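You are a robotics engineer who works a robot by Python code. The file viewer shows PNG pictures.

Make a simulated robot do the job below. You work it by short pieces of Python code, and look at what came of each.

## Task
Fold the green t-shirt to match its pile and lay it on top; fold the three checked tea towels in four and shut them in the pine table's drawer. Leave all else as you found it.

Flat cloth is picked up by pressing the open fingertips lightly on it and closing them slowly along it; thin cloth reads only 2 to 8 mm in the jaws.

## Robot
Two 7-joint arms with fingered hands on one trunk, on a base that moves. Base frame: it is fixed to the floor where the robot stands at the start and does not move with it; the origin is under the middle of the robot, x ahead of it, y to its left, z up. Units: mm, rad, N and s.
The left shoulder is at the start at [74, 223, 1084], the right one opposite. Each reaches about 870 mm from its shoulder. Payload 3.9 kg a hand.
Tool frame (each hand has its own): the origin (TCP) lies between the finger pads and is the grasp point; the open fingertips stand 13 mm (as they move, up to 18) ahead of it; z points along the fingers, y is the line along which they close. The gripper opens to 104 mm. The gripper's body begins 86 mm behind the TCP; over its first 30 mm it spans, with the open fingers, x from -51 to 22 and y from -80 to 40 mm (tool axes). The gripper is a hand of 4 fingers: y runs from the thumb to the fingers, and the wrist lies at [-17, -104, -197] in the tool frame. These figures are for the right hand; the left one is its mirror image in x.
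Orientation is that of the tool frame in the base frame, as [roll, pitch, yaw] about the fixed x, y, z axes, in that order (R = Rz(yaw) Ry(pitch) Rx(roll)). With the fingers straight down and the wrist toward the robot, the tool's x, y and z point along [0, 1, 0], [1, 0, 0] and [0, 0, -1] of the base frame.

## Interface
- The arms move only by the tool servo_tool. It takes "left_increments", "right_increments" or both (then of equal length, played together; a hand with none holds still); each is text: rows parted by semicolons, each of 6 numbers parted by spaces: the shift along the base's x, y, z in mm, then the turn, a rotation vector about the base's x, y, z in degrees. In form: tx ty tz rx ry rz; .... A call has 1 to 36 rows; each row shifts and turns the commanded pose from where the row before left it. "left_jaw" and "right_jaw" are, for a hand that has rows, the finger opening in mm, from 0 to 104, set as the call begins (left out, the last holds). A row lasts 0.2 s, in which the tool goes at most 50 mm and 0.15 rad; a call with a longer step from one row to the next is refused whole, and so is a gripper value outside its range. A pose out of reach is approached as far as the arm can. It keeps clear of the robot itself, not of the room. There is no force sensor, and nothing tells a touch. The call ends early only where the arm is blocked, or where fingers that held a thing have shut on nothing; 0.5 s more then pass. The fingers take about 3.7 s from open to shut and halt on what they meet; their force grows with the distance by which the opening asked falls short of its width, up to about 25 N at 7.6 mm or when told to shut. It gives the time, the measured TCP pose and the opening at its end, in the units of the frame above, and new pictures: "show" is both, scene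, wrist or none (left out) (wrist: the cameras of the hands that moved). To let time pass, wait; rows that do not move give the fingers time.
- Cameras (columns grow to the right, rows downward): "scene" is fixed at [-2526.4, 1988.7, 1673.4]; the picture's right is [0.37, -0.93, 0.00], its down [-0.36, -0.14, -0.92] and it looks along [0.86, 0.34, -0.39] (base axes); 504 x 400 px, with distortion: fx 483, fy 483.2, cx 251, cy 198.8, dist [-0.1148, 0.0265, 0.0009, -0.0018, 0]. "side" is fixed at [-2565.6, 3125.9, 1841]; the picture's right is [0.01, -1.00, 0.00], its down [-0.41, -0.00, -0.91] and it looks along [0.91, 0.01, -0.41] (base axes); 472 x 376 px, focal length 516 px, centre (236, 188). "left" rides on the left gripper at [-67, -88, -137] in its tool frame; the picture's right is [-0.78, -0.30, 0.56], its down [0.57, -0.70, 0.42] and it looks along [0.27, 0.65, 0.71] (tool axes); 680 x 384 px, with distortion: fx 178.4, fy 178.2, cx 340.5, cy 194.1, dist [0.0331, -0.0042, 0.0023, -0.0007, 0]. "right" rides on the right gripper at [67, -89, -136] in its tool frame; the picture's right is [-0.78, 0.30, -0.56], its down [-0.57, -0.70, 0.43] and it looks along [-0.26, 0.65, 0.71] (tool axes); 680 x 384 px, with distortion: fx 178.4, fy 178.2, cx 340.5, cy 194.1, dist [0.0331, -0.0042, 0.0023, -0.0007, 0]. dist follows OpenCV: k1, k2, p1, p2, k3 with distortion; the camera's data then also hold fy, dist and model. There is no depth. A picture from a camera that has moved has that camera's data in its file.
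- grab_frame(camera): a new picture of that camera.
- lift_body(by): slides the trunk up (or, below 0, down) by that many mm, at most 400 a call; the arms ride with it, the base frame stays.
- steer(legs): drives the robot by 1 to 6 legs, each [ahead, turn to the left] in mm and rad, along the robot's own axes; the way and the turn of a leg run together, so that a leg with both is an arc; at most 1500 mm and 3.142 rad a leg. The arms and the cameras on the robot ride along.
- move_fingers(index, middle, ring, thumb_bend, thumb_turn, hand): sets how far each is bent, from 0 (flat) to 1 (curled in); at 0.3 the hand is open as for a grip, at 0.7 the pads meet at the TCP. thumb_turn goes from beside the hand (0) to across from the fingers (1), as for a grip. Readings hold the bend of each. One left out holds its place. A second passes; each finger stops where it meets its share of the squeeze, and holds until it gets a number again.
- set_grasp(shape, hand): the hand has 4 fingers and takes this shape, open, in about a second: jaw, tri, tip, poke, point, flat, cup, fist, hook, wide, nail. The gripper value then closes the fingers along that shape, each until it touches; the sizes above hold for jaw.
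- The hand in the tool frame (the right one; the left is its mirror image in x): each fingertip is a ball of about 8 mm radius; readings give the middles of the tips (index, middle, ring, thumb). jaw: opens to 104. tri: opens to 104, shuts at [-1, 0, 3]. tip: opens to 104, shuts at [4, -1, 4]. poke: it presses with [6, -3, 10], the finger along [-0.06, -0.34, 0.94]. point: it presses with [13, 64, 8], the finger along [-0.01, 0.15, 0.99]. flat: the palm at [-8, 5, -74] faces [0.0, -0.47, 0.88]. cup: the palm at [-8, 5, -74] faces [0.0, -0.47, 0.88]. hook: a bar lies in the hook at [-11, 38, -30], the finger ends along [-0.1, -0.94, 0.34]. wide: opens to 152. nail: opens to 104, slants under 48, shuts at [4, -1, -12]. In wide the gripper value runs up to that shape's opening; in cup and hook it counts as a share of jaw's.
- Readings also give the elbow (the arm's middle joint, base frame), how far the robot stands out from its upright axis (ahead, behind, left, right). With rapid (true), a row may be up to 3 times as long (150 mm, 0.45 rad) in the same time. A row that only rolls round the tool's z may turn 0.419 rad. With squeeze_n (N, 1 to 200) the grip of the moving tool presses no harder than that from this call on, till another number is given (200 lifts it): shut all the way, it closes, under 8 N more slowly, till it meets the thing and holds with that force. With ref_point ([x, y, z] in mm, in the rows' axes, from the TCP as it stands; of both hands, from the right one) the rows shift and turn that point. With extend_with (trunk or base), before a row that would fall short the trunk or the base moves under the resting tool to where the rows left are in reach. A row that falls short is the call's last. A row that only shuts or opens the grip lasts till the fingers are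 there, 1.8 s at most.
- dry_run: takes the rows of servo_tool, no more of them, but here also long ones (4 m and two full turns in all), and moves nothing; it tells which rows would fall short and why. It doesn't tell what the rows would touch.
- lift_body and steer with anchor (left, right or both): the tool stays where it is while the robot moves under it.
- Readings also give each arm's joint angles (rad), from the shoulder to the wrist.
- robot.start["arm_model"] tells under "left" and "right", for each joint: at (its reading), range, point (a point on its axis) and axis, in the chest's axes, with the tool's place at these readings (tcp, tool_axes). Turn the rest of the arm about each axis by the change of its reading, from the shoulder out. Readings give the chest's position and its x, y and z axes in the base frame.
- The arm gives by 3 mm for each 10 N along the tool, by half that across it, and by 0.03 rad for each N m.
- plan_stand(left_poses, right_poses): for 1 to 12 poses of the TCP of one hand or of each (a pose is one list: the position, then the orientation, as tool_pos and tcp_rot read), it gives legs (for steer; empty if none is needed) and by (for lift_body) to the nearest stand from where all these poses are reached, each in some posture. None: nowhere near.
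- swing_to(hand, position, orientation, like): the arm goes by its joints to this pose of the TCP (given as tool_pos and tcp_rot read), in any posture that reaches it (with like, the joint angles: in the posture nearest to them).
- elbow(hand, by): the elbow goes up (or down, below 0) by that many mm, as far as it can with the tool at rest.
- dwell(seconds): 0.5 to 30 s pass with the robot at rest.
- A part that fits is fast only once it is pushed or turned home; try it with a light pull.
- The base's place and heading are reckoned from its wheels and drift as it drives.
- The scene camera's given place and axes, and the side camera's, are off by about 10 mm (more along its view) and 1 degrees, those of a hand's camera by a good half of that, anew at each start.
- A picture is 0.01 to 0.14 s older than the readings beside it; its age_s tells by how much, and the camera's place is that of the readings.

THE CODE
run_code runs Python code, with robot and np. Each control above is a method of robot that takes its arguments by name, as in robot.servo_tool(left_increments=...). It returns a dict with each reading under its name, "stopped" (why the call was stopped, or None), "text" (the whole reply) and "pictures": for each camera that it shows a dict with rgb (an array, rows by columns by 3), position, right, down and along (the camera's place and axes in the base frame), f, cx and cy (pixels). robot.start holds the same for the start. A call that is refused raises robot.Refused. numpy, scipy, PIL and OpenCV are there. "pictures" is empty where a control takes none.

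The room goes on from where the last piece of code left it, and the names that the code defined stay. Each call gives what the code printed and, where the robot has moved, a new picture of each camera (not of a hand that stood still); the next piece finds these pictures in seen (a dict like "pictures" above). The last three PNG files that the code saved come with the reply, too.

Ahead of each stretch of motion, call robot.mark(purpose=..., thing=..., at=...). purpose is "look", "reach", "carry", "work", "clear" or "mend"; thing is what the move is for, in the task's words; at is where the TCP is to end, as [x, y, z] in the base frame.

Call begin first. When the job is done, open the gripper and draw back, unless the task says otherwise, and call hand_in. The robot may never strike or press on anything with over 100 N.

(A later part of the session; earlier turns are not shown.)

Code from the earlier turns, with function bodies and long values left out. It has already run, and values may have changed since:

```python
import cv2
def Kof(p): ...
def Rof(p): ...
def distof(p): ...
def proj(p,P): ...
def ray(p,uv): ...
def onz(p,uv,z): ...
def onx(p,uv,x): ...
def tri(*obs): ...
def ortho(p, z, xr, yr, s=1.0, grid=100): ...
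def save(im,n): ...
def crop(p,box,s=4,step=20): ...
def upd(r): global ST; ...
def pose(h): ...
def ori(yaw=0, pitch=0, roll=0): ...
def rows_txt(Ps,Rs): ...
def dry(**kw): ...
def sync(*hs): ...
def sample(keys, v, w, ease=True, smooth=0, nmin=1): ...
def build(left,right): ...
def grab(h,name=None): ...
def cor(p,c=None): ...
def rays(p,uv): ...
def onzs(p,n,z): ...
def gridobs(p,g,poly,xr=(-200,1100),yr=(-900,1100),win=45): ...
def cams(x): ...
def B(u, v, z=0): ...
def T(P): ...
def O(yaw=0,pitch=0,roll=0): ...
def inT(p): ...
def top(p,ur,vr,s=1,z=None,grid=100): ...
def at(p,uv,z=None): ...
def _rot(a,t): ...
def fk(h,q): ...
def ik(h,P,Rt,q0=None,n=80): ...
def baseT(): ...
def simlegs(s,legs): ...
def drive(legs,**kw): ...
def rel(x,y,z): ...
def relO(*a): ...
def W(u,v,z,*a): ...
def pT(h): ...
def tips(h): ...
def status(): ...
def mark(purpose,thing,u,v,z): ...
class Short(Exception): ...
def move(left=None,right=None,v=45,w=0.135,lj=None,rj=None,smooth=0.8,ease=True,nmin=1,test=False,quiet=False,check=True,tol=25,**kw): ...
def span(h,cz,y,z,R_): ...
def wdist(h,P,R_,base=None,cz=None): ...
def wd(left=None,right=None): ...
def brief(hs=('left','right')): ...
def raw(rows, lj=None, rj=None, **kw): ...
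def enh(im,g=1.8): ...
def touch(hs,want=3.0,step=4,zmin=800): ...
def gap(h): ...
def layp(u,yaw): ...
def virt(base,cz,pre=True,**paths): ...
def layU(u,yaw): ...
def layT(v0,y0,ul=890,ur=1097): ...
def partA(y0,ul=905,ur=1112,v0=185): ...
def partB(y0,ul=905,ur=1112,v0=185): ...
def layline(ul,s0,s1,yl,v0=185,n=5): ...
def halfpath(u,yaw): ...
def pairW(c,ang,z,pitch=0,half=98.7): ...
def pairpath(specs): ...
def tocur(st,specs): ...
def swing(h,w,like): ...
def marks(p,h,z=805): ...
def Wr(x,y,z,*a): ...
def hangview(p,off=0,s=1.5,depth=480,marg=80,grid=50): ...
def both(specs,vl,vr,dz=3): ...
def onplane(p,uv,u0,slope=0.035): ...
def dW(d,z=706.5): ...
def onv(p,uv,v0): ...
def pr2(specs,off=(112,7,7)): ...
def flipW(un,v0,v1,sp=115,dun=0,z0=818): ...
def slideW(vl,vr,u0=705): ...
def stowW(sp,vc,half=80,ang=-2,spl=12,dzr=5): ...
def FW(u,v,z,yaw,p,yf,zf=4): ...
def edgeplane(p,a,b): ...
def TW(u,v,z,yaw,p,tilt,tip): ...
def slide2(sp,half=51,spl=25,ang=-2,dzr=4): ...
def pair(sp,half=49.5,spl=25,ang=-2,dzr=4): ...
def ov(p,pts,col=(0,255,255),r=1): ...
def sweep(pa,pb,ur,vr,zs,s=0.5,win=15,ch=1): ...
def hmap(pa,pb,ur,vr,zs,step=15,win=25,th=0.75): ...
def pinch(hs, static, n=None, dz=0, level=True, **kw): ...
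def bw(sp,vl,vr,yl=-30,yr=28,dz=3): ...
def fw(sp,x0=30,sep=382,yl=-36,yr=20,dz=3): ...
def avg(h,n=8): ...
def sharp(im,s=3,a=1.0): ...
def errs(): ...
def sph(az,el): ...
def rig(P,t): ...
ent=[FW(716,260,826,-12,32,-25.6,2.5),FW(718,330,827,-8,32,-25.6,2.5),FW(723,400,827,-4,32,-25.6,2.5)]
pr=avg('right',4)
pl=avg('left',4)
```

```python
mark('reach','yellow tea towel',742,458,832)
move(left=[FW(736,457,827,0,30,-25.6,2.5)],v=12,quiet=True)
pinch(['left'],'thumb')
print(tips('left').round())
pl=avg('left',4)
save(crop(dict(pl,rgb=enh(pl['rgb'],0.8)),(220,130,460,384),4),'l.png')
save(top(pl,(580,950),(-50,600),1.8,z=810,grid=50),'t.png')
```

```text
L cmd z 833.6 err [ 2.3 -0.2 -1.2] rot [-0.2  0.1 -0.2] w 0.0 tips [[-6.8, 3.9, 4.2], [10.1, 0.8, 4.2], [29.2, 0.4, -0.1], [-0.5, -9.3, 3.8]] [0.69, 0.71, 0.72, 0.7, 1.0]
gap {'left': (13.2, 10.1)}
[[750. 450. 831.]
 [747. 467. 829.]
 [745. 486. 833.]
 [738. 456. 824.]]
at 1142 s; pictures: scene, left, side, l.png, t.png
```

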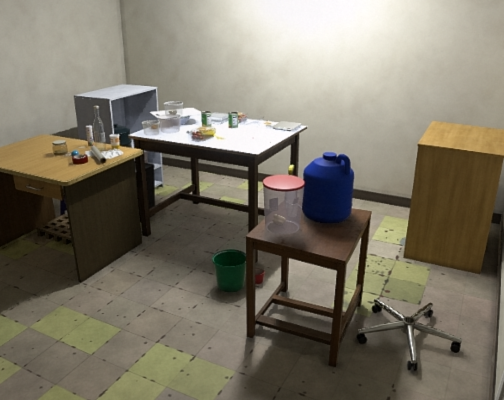

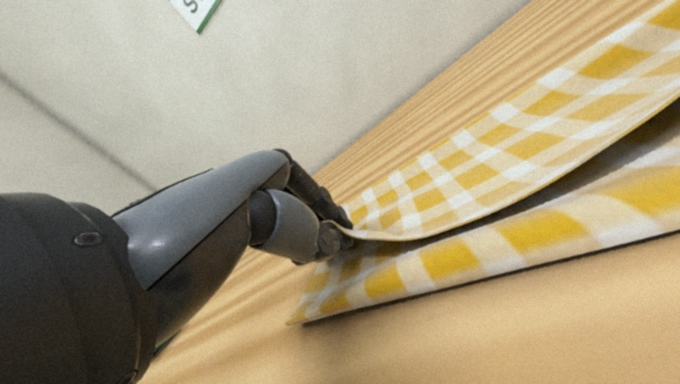

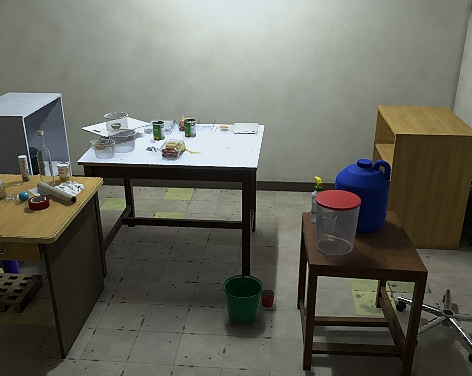

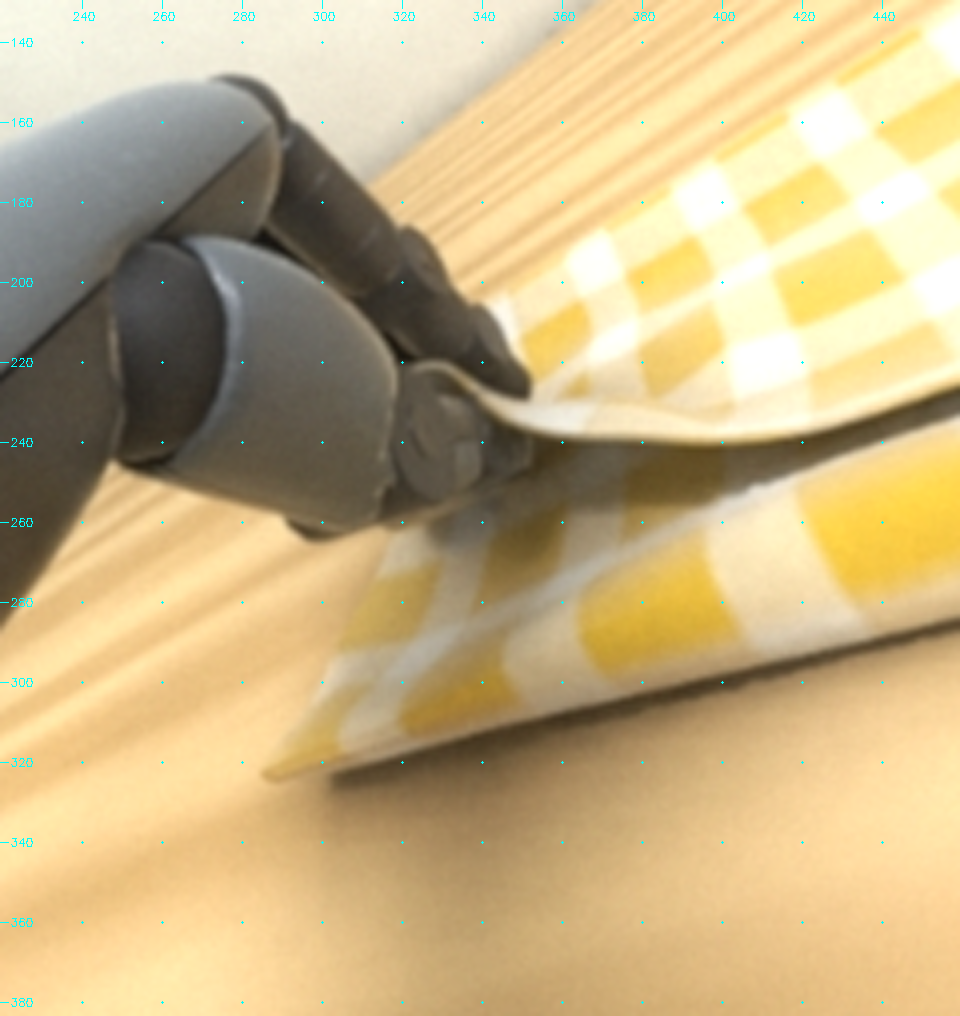

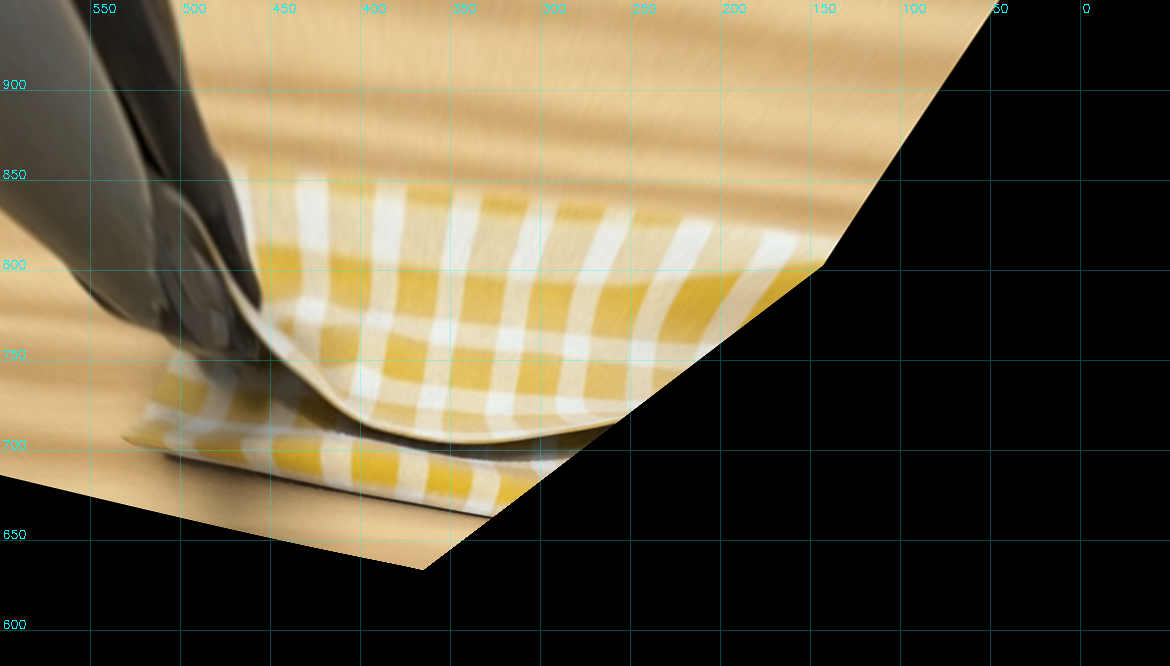

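```python
mark('work','yellow tea towel',675,492,832)
move(left=[W(728,478,848,3,28),W(700,490,844,4,26),W(678,492,832,4,26)],right=[W(698,87,862,4,22),W(674,88,848,4,24),W(654,88,836,4,26)],v=10)
pl=avg('left',4); pr=avg('right',4)
save(top(pl,(580,950),(-50,600),1.8,z=812,grid=50),'t.png')
save(top(pr,(580,950),(-150,500),1.8,z=815,grid=50),'t2.png')
print(gap('left'),gap('right'))
```

```text
L T [680.5 490.2 831.4] err [ 2.5 -1.8 -0.6] rerr 0.5 w 0.0 elb [153. 506. 998.] q [-0.63, 0.92, 0.14, 2.1, 0.18, -0.42, 0.8]
   tips [[-7.0, 3.2, 3.8], [11.4, 1.3, 3.7], [29.0, 0.4, 0.6], [0.8, -7.2, 3.4]]
R T [654.5  89.5 835.6] err [ 0.5  1.5 -0.4] rerr 0.3 w 0.0 elb [ 342. -246.  881.] q [0.36, 0.35, -1.18, 1.98, -0.57, -1.35, 1.25]
   tips [[7.4, 0.4, 4.9], [-11.3, 3.7, 4.3], [-29.1, -0.6, -0.1], [-2.2, -7.8, 2.5]]
t 1145.0 baseT [173.8  56.1] -4.4 chest z 1139.7
(10.4, 8.5) (8.2, 11.5)
at 1145 s; pictures: scene, right, left, side, t.png, t2.png
```

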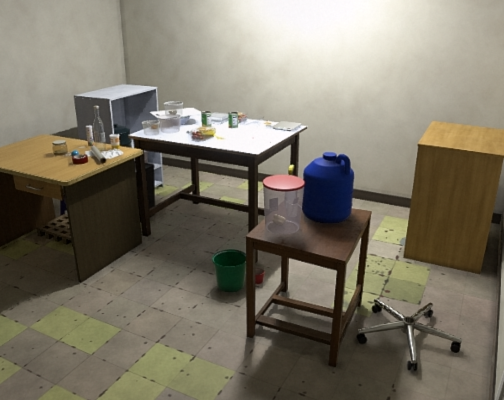

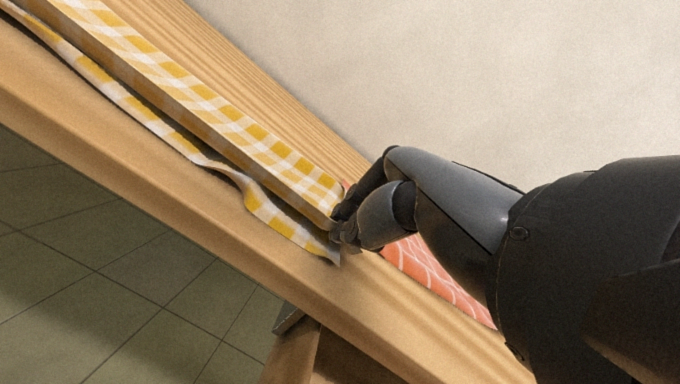

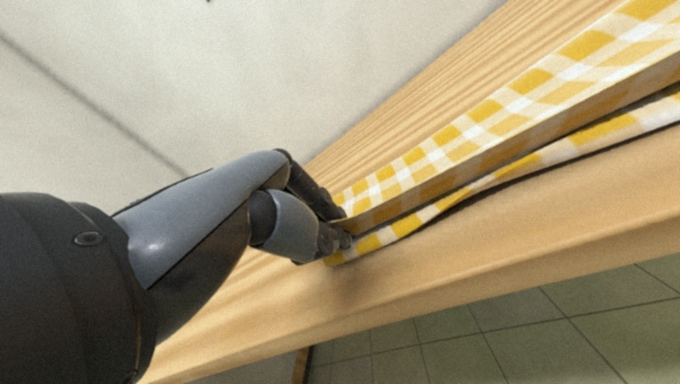

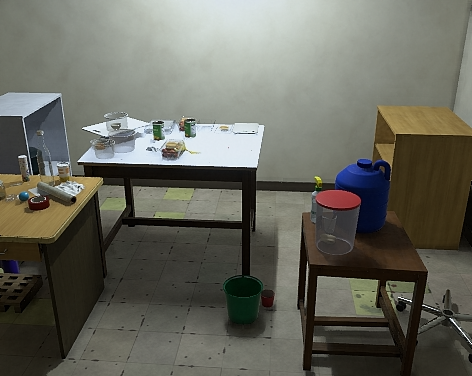

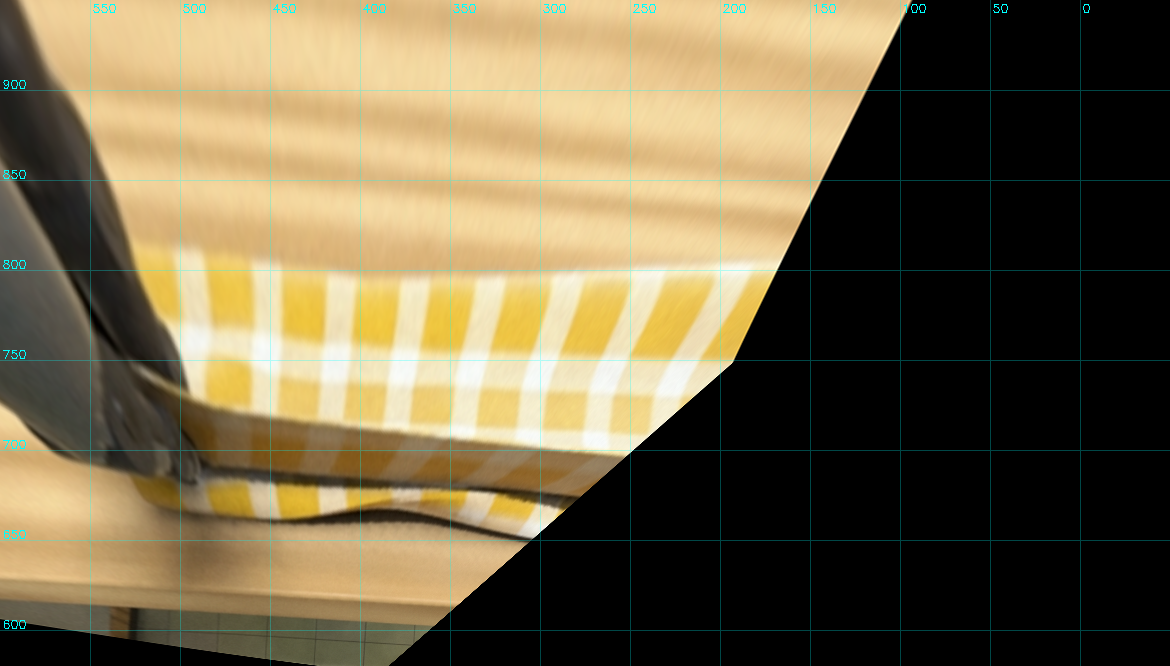

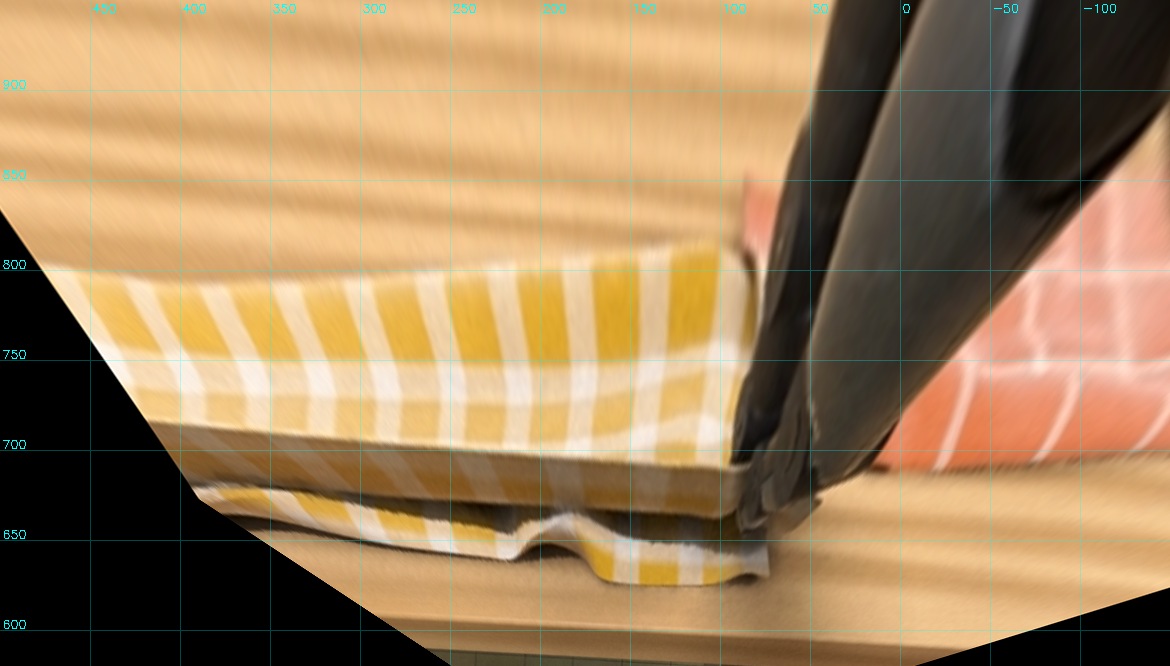

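```python
mark('work','yellow tea towel',820,488,955)
move(left=[W(700,489,880,4,22),W(745,488,925,4,14),W(825,487,952,4,4)],right=[W(676,88,882,4,22),W(722,86,927,4,14),W(802,84,955,4,4)],v=18)
pl=avg('left',4); pr=avg('right',4)
save(top(pl,(580,950),(-50,600),1.8,z=808,grid=50),'t.png')
save(top(pr,(580,950),(-150,500),1.8,z=808,grid=50),'t2.png')
print(gap('left'),gap('right'))
```

```text
L T [826.9 484.7 950.4] err [ 1.9 -2.3 -1.6] rerr 0.2 w 0.0 elb [ 359.  548. 1122.] q [0.38, 1.48, -0.39, 1.76, 1.13, -0.93, 0.6]
   tips [[-7.0, 3.2, 3.8], [11.4, 1.3, 3.7], [29.0, 0.4, 0.6], [0.8, -7.2, 3.4]]
R T [801.8  85.4 954.3] err [-0.2  1.4 -0.7] rerr 0.2 w 0.0 elb [ 490. -188.  994.] q [0.96, 0.22, -0.8, 1.61, 0.31, -1.58, 0.95]
   tips [[7.4, 1.6, 4.5], [-11.3, 3.7, 4.3], [-29.1, -0.6, -0.1], [-1.6, -6.7, 3.3]]
t 1148.0 baseT [173.7  56.1] -4.4 chest z 1139.5
(10.4, 8.5) (8.3, 10.4)
at 1148 s; pictures: scene, right, left, side, t.png, t2.png
```

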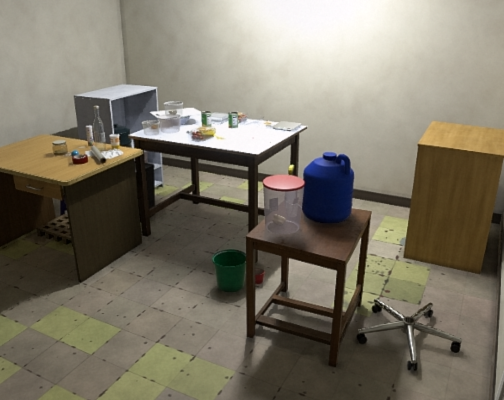

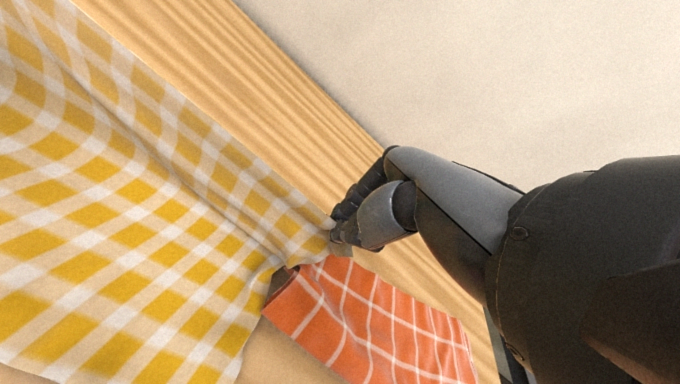

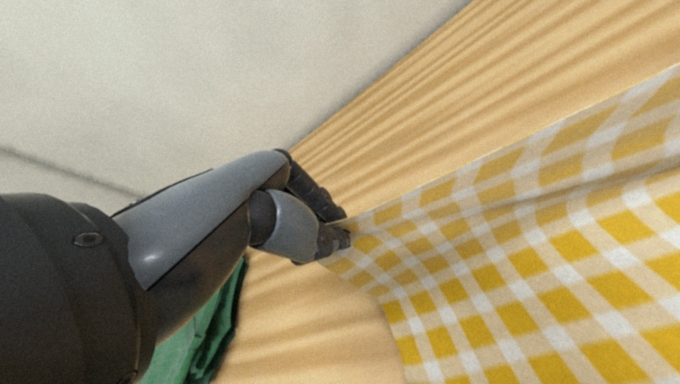

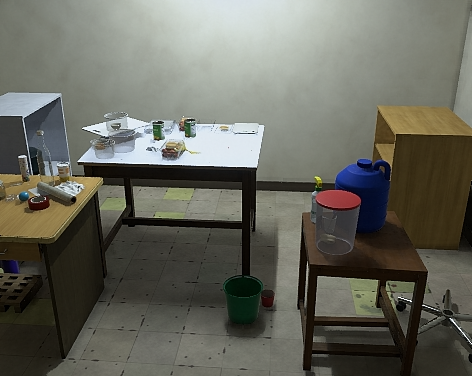

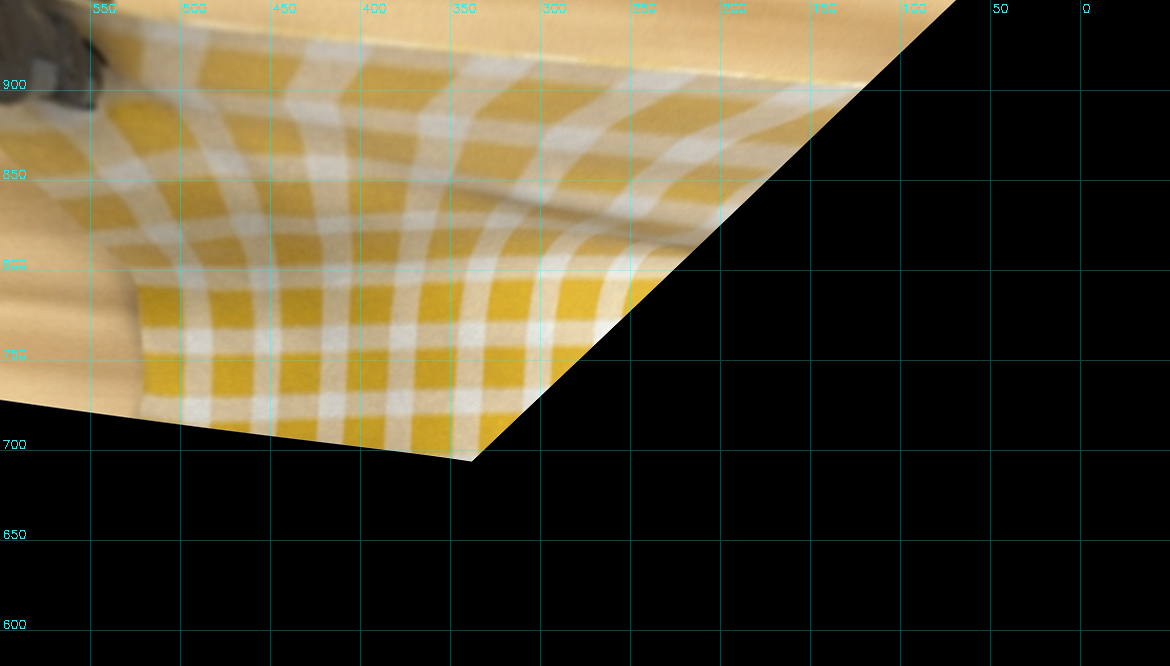

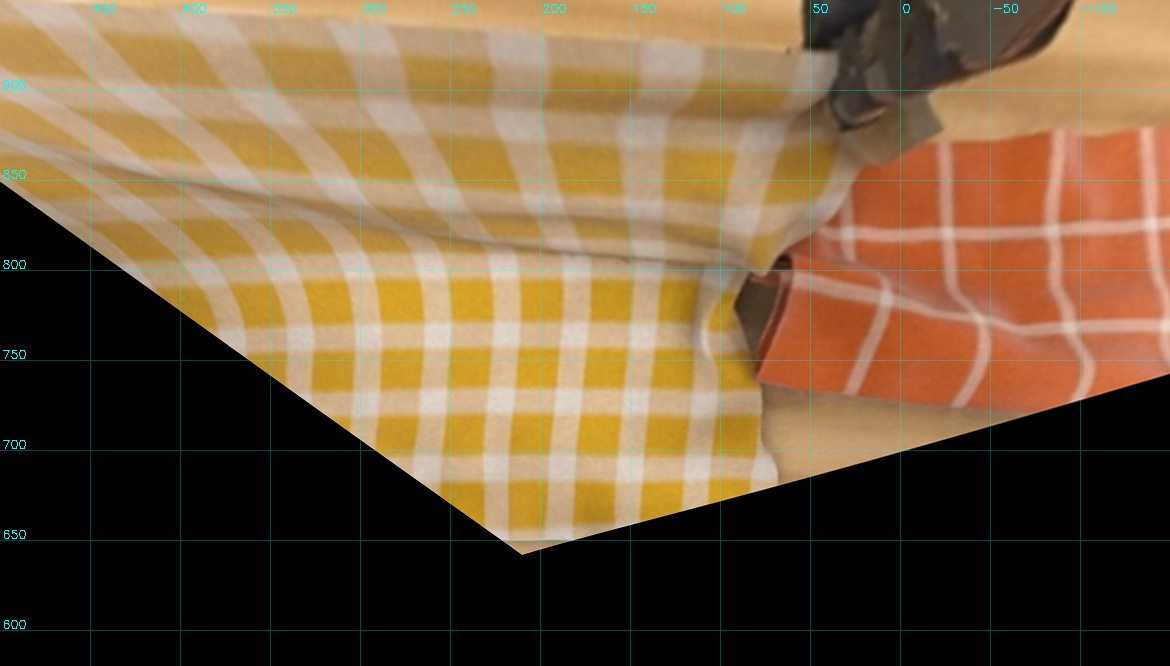

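```python
mark('work','yellow tea towel',664,494,835)
move(left=[W(790,492,946,2,8),W(750,494,924,1,14),W(712,494,892,0,20),W(684,494,860,0,24)],right=[W(785,94,949,2,8),W(750,97,927,1,14),W(712,97,895,0,20),W(684,97,863,0,24)],v=18)
pl=avg('left',4); pr=avg('right',4)
save(top(pl,(580,950),(-50,600),1.8,z=808,grid=50),'t.png')
save(top(pr,(580,950),(-150,500),1.8,z=808,grid=50),'t2.png')
print(gap('left'),gap('right'))
```

```text
L T [686.1 493.3 858.8] err [ 2.1 -0.7 -1.2] rerr 0.3 w 0.0 elb [ 166.  534. 1046.] q [-0.69, 1.11, 0.21, 2.12, 0.37, -0.39, 0.78]
   tips [[-7.0, 3.2, 3.8], [11.4, 1.3, 3.7], [29.0, 0.4, 0.6], [0.8, -7.2, 3.4]]
R T [684.4  97.3 862.3] err [ 0.4  0.3 -0.7] rerr 0.5 w 0.0 elb [ 406. -237.  915.] q [0.59, 0.34, -1.22, 1.93, -0.36, -1.51, 1.34]
   tips [[7.5, 0.0, 3.8], [-11.3, 3.7, 4.3], [-29.1, -0.6, -0.1], [-1.6, -6.7, 3.3]]
t 1151.1 baseT [173.7  56.1] -4.4 chest z 1140.3
(10.4, 8.5) (6.7, 10.4)
at 1151 s; pictures: scene, right, left, side, t.png, t2.png
```

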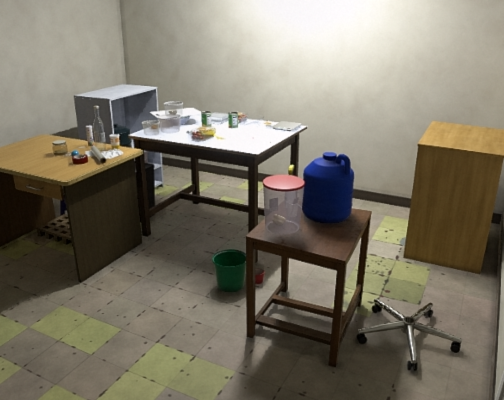

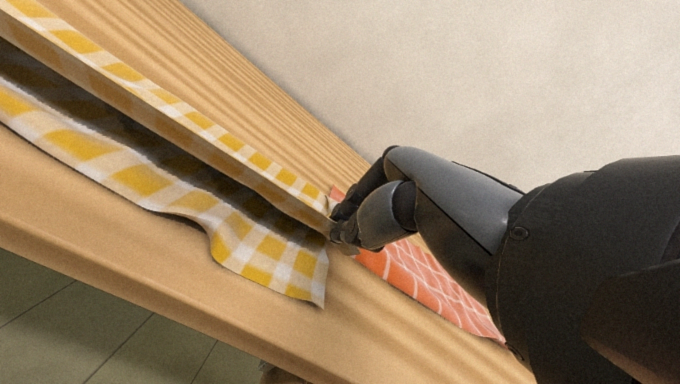

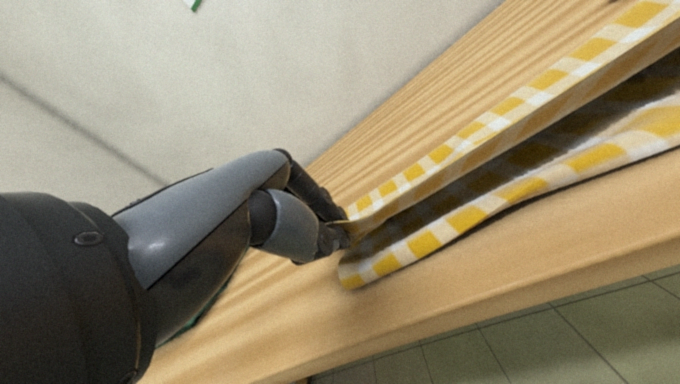

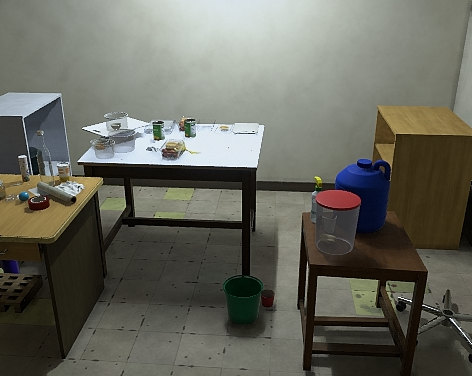

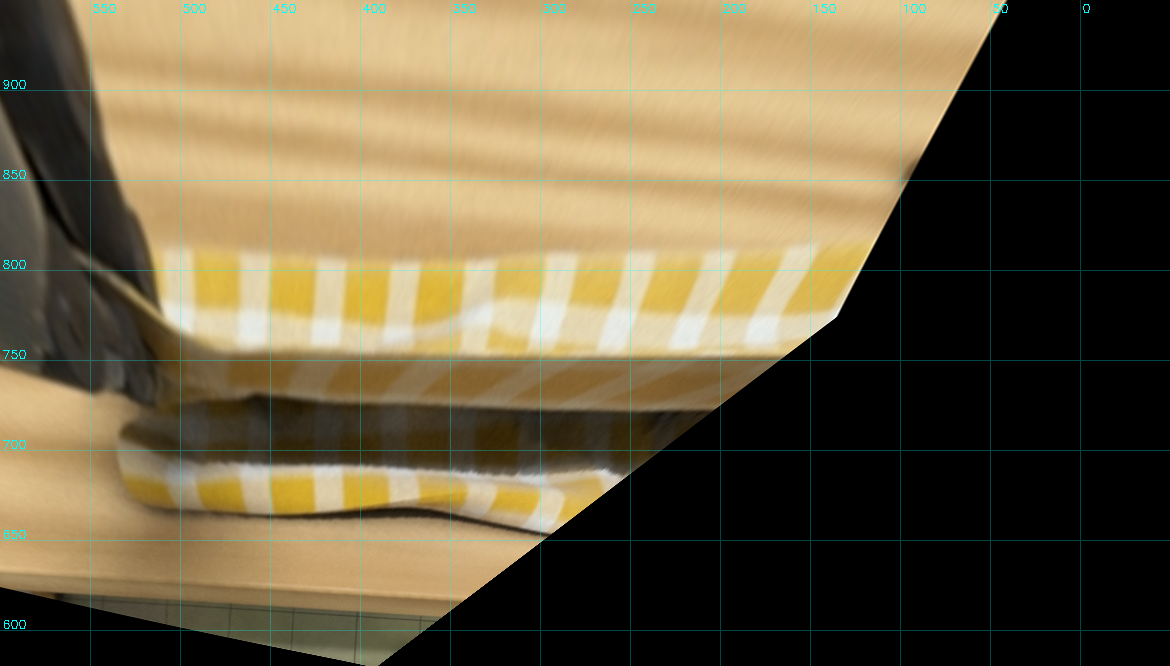

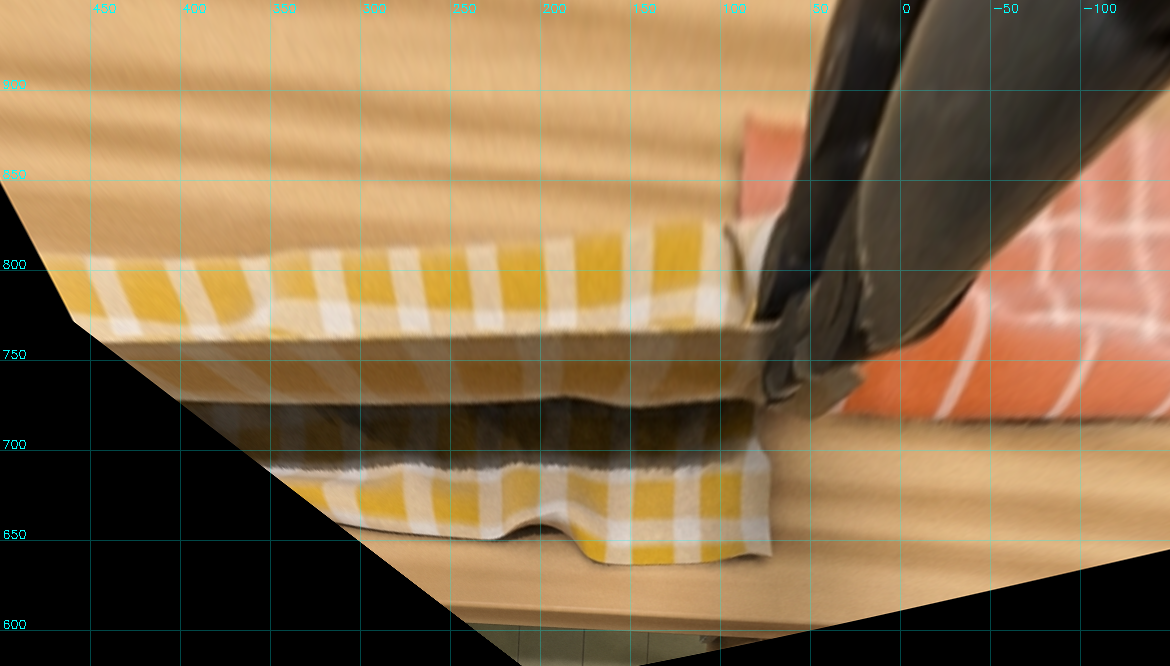

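```python
mark('work','yellow tea towel',654,495,830)
move(left=[W(666,495,844,0,26),W(654,495,830,0,26)],right=[W(666,98,847,0,26),W(654,98,834,0,26)],v=10)
pl=avg('left',4); pr=avg('right',4)
save(top(pl,(580,950),(-50,600),1.8,z=812,grid=50),'t.png')
save(top(pr,(580,950),(-150,500),1.8,z=812,grid=50),'t2.png')
print(gap('left'),gap('right'))
```

```text
L T [656.7 495.2 828.8] err [ 2.7  0.2 -1.2] rerr 0.2 w 0.0 elb [ 134.  510. 1021.] q [-0.74, 0.96, 0.19, 2.12, 0.26, -0.3, 0.73]
   tips [[-7.0, 3.2, 3.8], [11.4, 1.3, 3.7], [29.0, 0.4, 0.6], [0.8, -7.2, 3.4]]
R T [654.3  98.2 833.6] err [ 0.3  0.2 -0.4] rerr 0.2 w 0.0 elb [ 387. -247.  905.] q [0.53, 0.37, -1.31, 1.94, -0.49, -1.5, 1.44]
   tips [[7.5, 0.0, 3.8], [-11.3, 3.7, 4.3], [-29.1, -0.6, -0.1], [-1.6, -6.7, 3.3]]
t 1152.8 baseT [173.8  56.1] -4.4 chest z 1139.6
(10.4, 8.5) (6.7, 10.4)
at 1153 s; pictures: scene, right, left, side, t.png, t2.png
```

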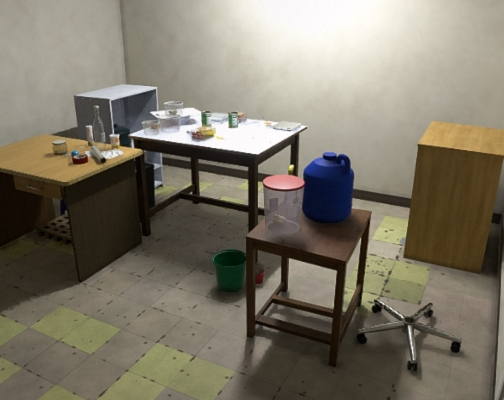

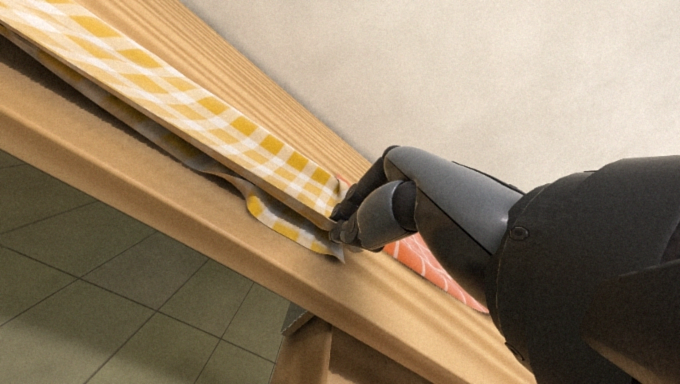

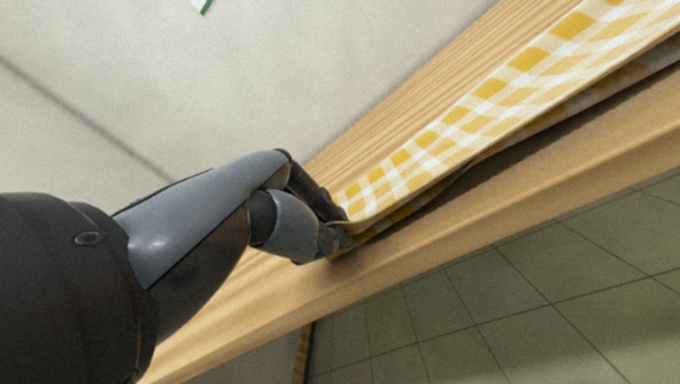

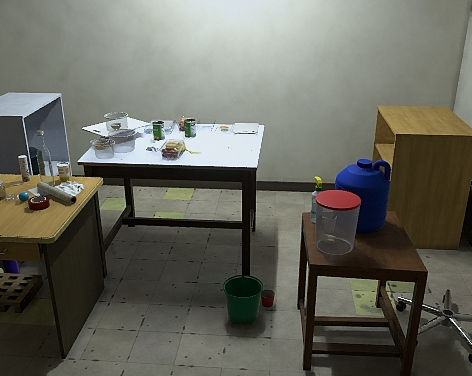

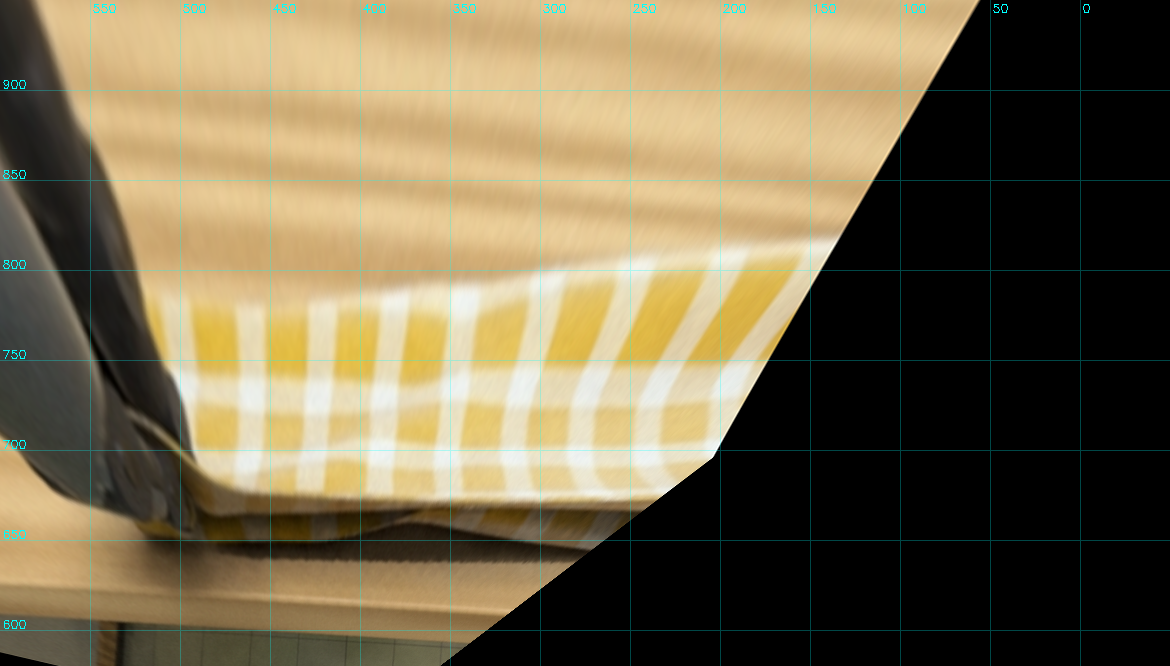

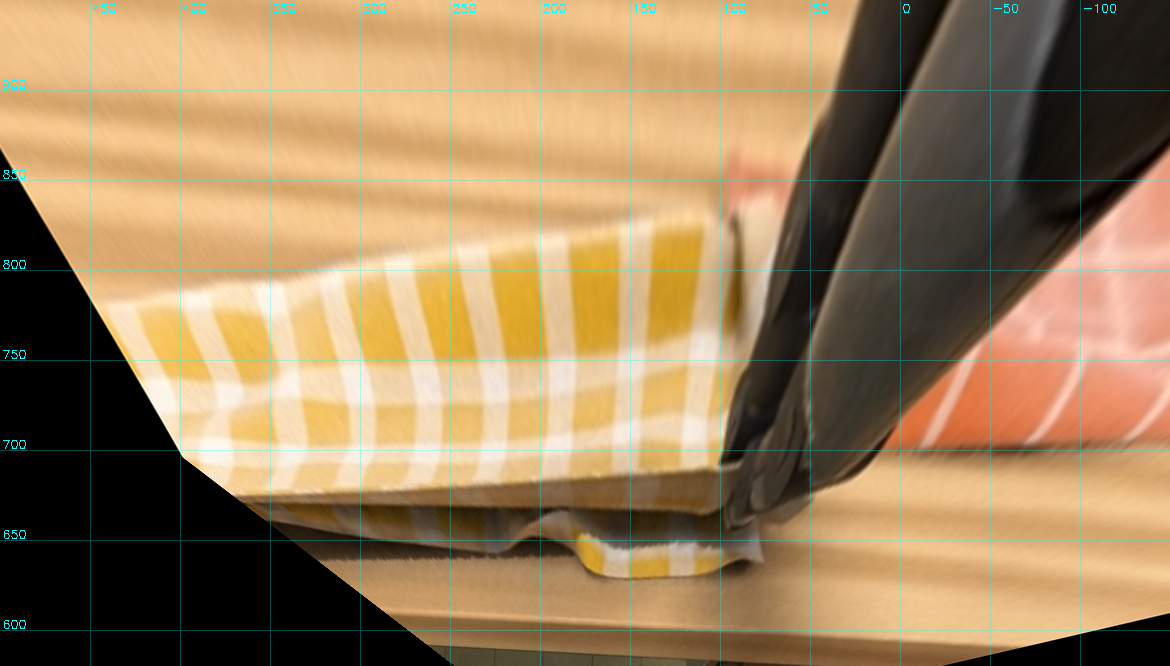

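```python
mark('clear','yellow tea towel',660,500,950)
raw({'left':[(0,0,1),(0,0,2),(0,0,2),(0,0,1)],'right':[(0,0,1),(0,0,2),(0,0,2),(0,0,1)]},lj=26,rj=26)
move(left=[W(640,497,838,0,26),W(626,500,852,0,24),W(640,505,900,4,16),W(700,510,960,15,4)],right=[W(640,97,842,0,26),W(626,94,856,0,24),W(640,70,905,-3,16),W(730,0,965,-15,4)],v=30)
pl=avg('left',4); pr=avg('right',4)
save(top(pl,(580,950),(-50,600),1.8,z=812,grid=50),'t.png')
save(top(pr,(580,950),(-480,300),1.6,z=812,grid=50),'t2.png')
```

```text
L T [701.8 510.1 959.3] err [ 1.8  0.1 -0.7] rerr 0.4 w 26.7 elb [ 238.  563. 1152.] q [-0.7, 1.54, 0.56, 2.14, 1.02, -0.95, 0.89]
   tips [[-9.4, 21.4, 4.0], [10.7, 20.6, 3.2], [31.1, 21.0, 1.1], [0.1, -22.1, 3.3]]
R T [729.3  -0.1 965.1] err [-0.7 -0.1  0.1] rerr 0.3 w 27.3 elb [ 451. -213.  946.] q [0.74, 0.25, -0.72, 1.95, 0.08, -1.94, 1.09]
   tips [[9.2, 21.2, 3.9], [-10.6, 21.4, 3.8], [-30.6, 21.5, -0.2], [0.4, -22.4, 3.0]]
t 1156.3 baseT [173.7  56.1] -4.4 chest z 1138.4
at 1156 s; pictures: scene, right, left, side, t.png, t2.png
```

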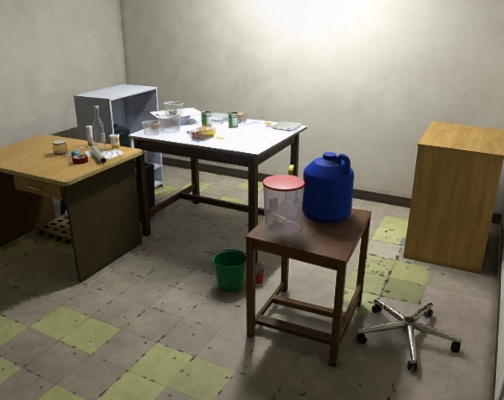

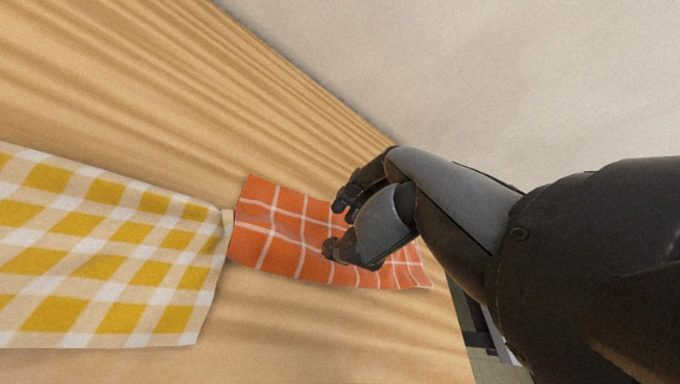

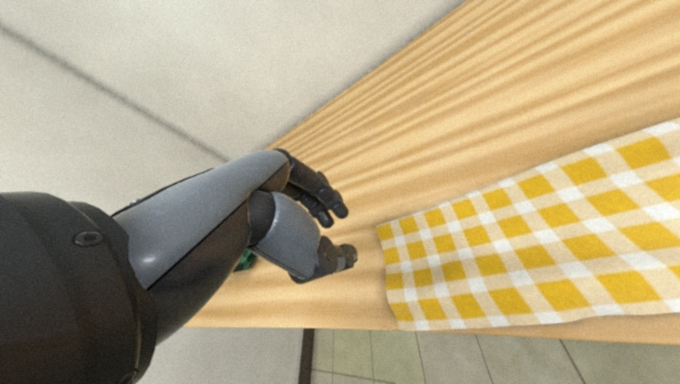

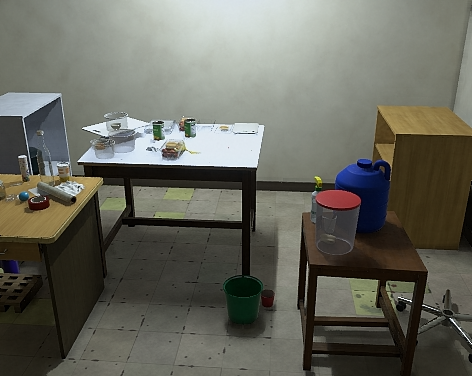

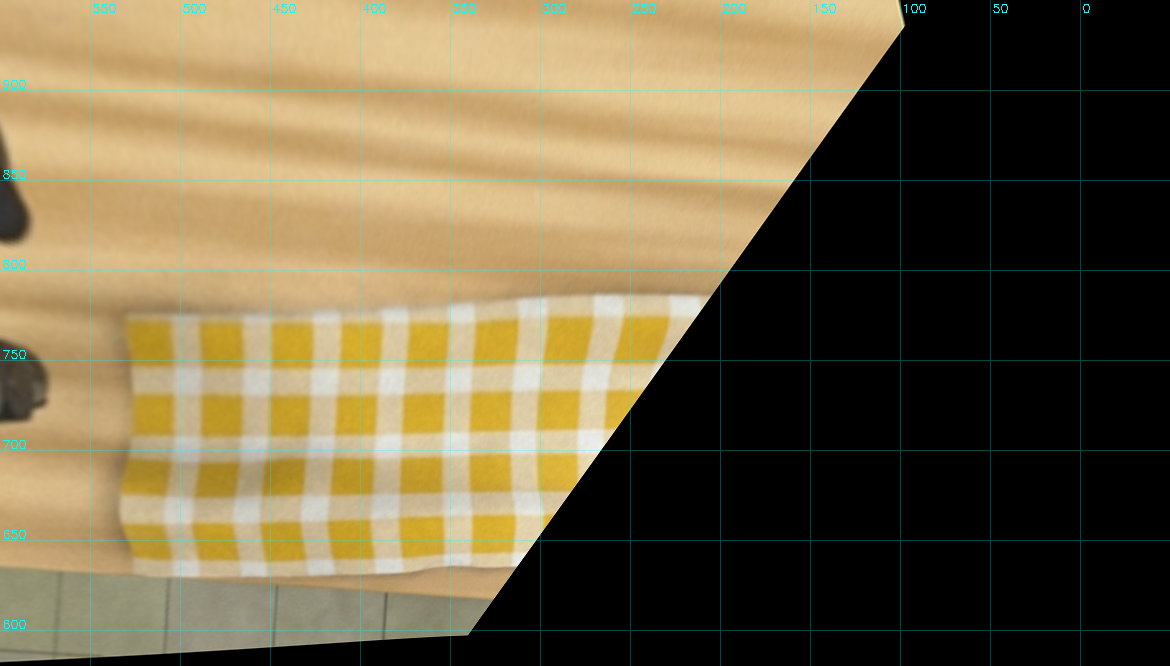

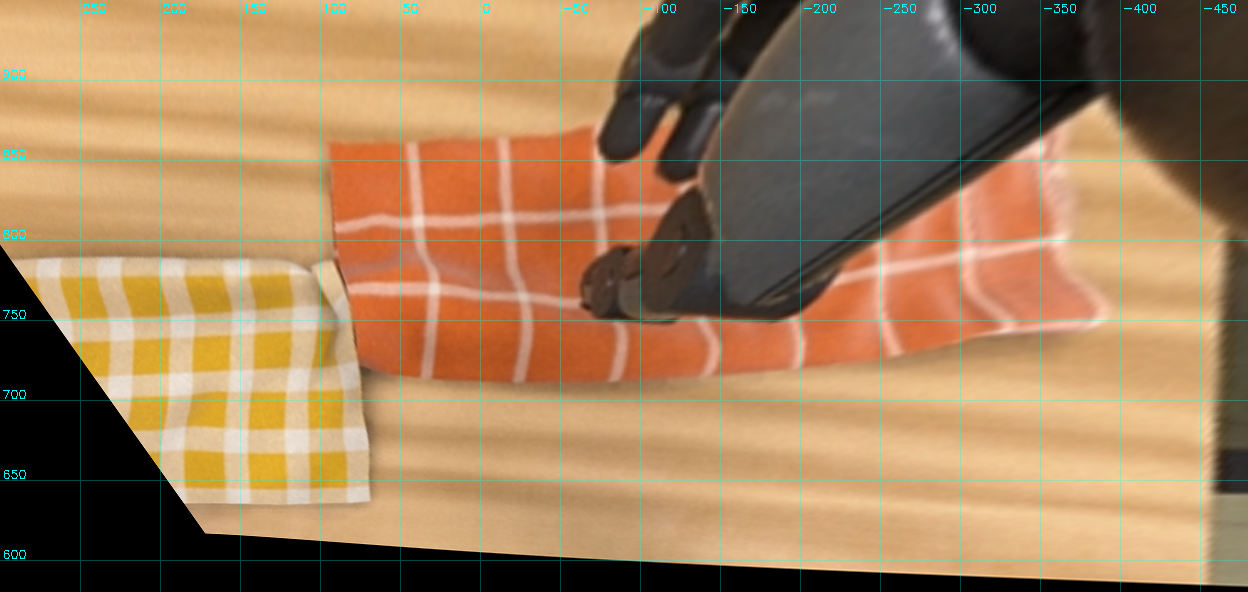

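```python
def t_(h,poses):
    print(h,end=' '); return move(**{h:poses},test=True)
for y in (90,70,-90,-70):
    print('yaw',y)
    t_('left',[W(705,520,900,y*0.6,0),W(705,518,860,y,0),W(705,515,814,y,0),W(705,450,900,y,0),W(708,300,1000,y,0),W(710,160,900,y,0),W(712,90,830,y,0)])
```

```text
yaw 90
left 25 rows: left hand would fall short: row 20, 21, 22, 23, 24, 25 (row 20: the arm would meet the other arm; short by 17.0 mm and 0.0 rad; the last pose is in reach with the trunk moved by 150.0 mm; with extend_with the robot looks for a place from which the rows are in reach)
yaw 70
left 23 rows: left hand would fall short: row 18, 19, 20, 21, 22, 23 (row 18: the arm would meet the other arm; short by 8.0 mm and 0.0 rad; the last pose is in reach with the trunk moved by 100.0 mm; with extend_with the robot looks for a place from which the rows are in reach)
yaw -90
left 29 rows: every row is in reach
yaw -70
left 26 rows: every row is in reach
at 1156 s; pictures: scene, side
```

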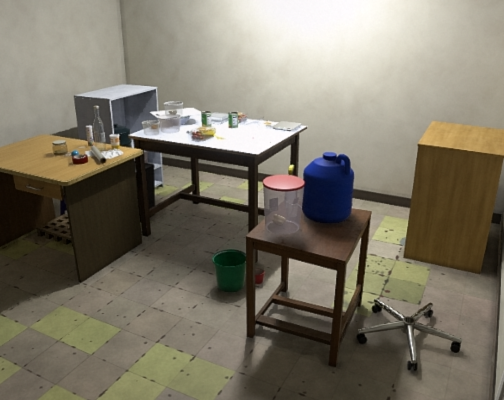

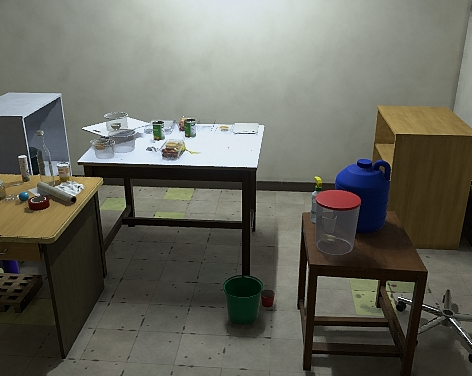

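```python
mark('reach','yellow tea towel',708,516,865)
Lp=[W(704,515,925,55,0),W(708,516,865,90,0)]
Rp=[W(770,-150,960,-45,0),W(805,-300,930,-75,0),W(815,-355,900,-82,0)]
if move(left=Lp,right=Rp,test=True):
    move(left=Lp,right=Rp,lj=28,rj=28)
    pl=avg('left',4); pr=avg('right',4)
    save(top(marks(pl,'left',810),(580,880),(300,650),3,z=812,grid=50),'t.png')
    save(top(marks(pr,'right',810),(650,960),(-500,-100),2.8,z=812,grid=50),'t2.png')
```

```text
13 rows: every row is in reach
L T [710.1 516.2 864.2] err [ 2.1  0.2 -0.8] rerr 0.2 w 28.1 elb [ 424.  454. 1286.] q [-1.01, 2.5, 0.42, 1.83, 1.49, -1.11, 2.42]
   tips [[-9.0, 21.7, 3.7], [11.4, 21.3, 3.8], [31.3, 22.2, 0.9], [-0.1, -22.8, 2.6]]
R T [ 815.5 -355.6  899.6] err [ 0.5 -0.6 -0.4] rerr 0.3 w 28.4 elb [ 452. -325. 1016.] q [0.83, 0.69, -0.58, 1.32, 0.34, -1.88, 1.69]
   tips [[9.2, 21.2, 3.9], [-10.8, 21.9, 3.5], [-31.4, 22.3, -0.6], [-0.4, -23.1, 2.6]]
t 1159.4 baseT [173.7  56.1] -4.4 chest z 1139.8
at 1159 s; pictures: scene, right, left, side, t.png, t2.png
```

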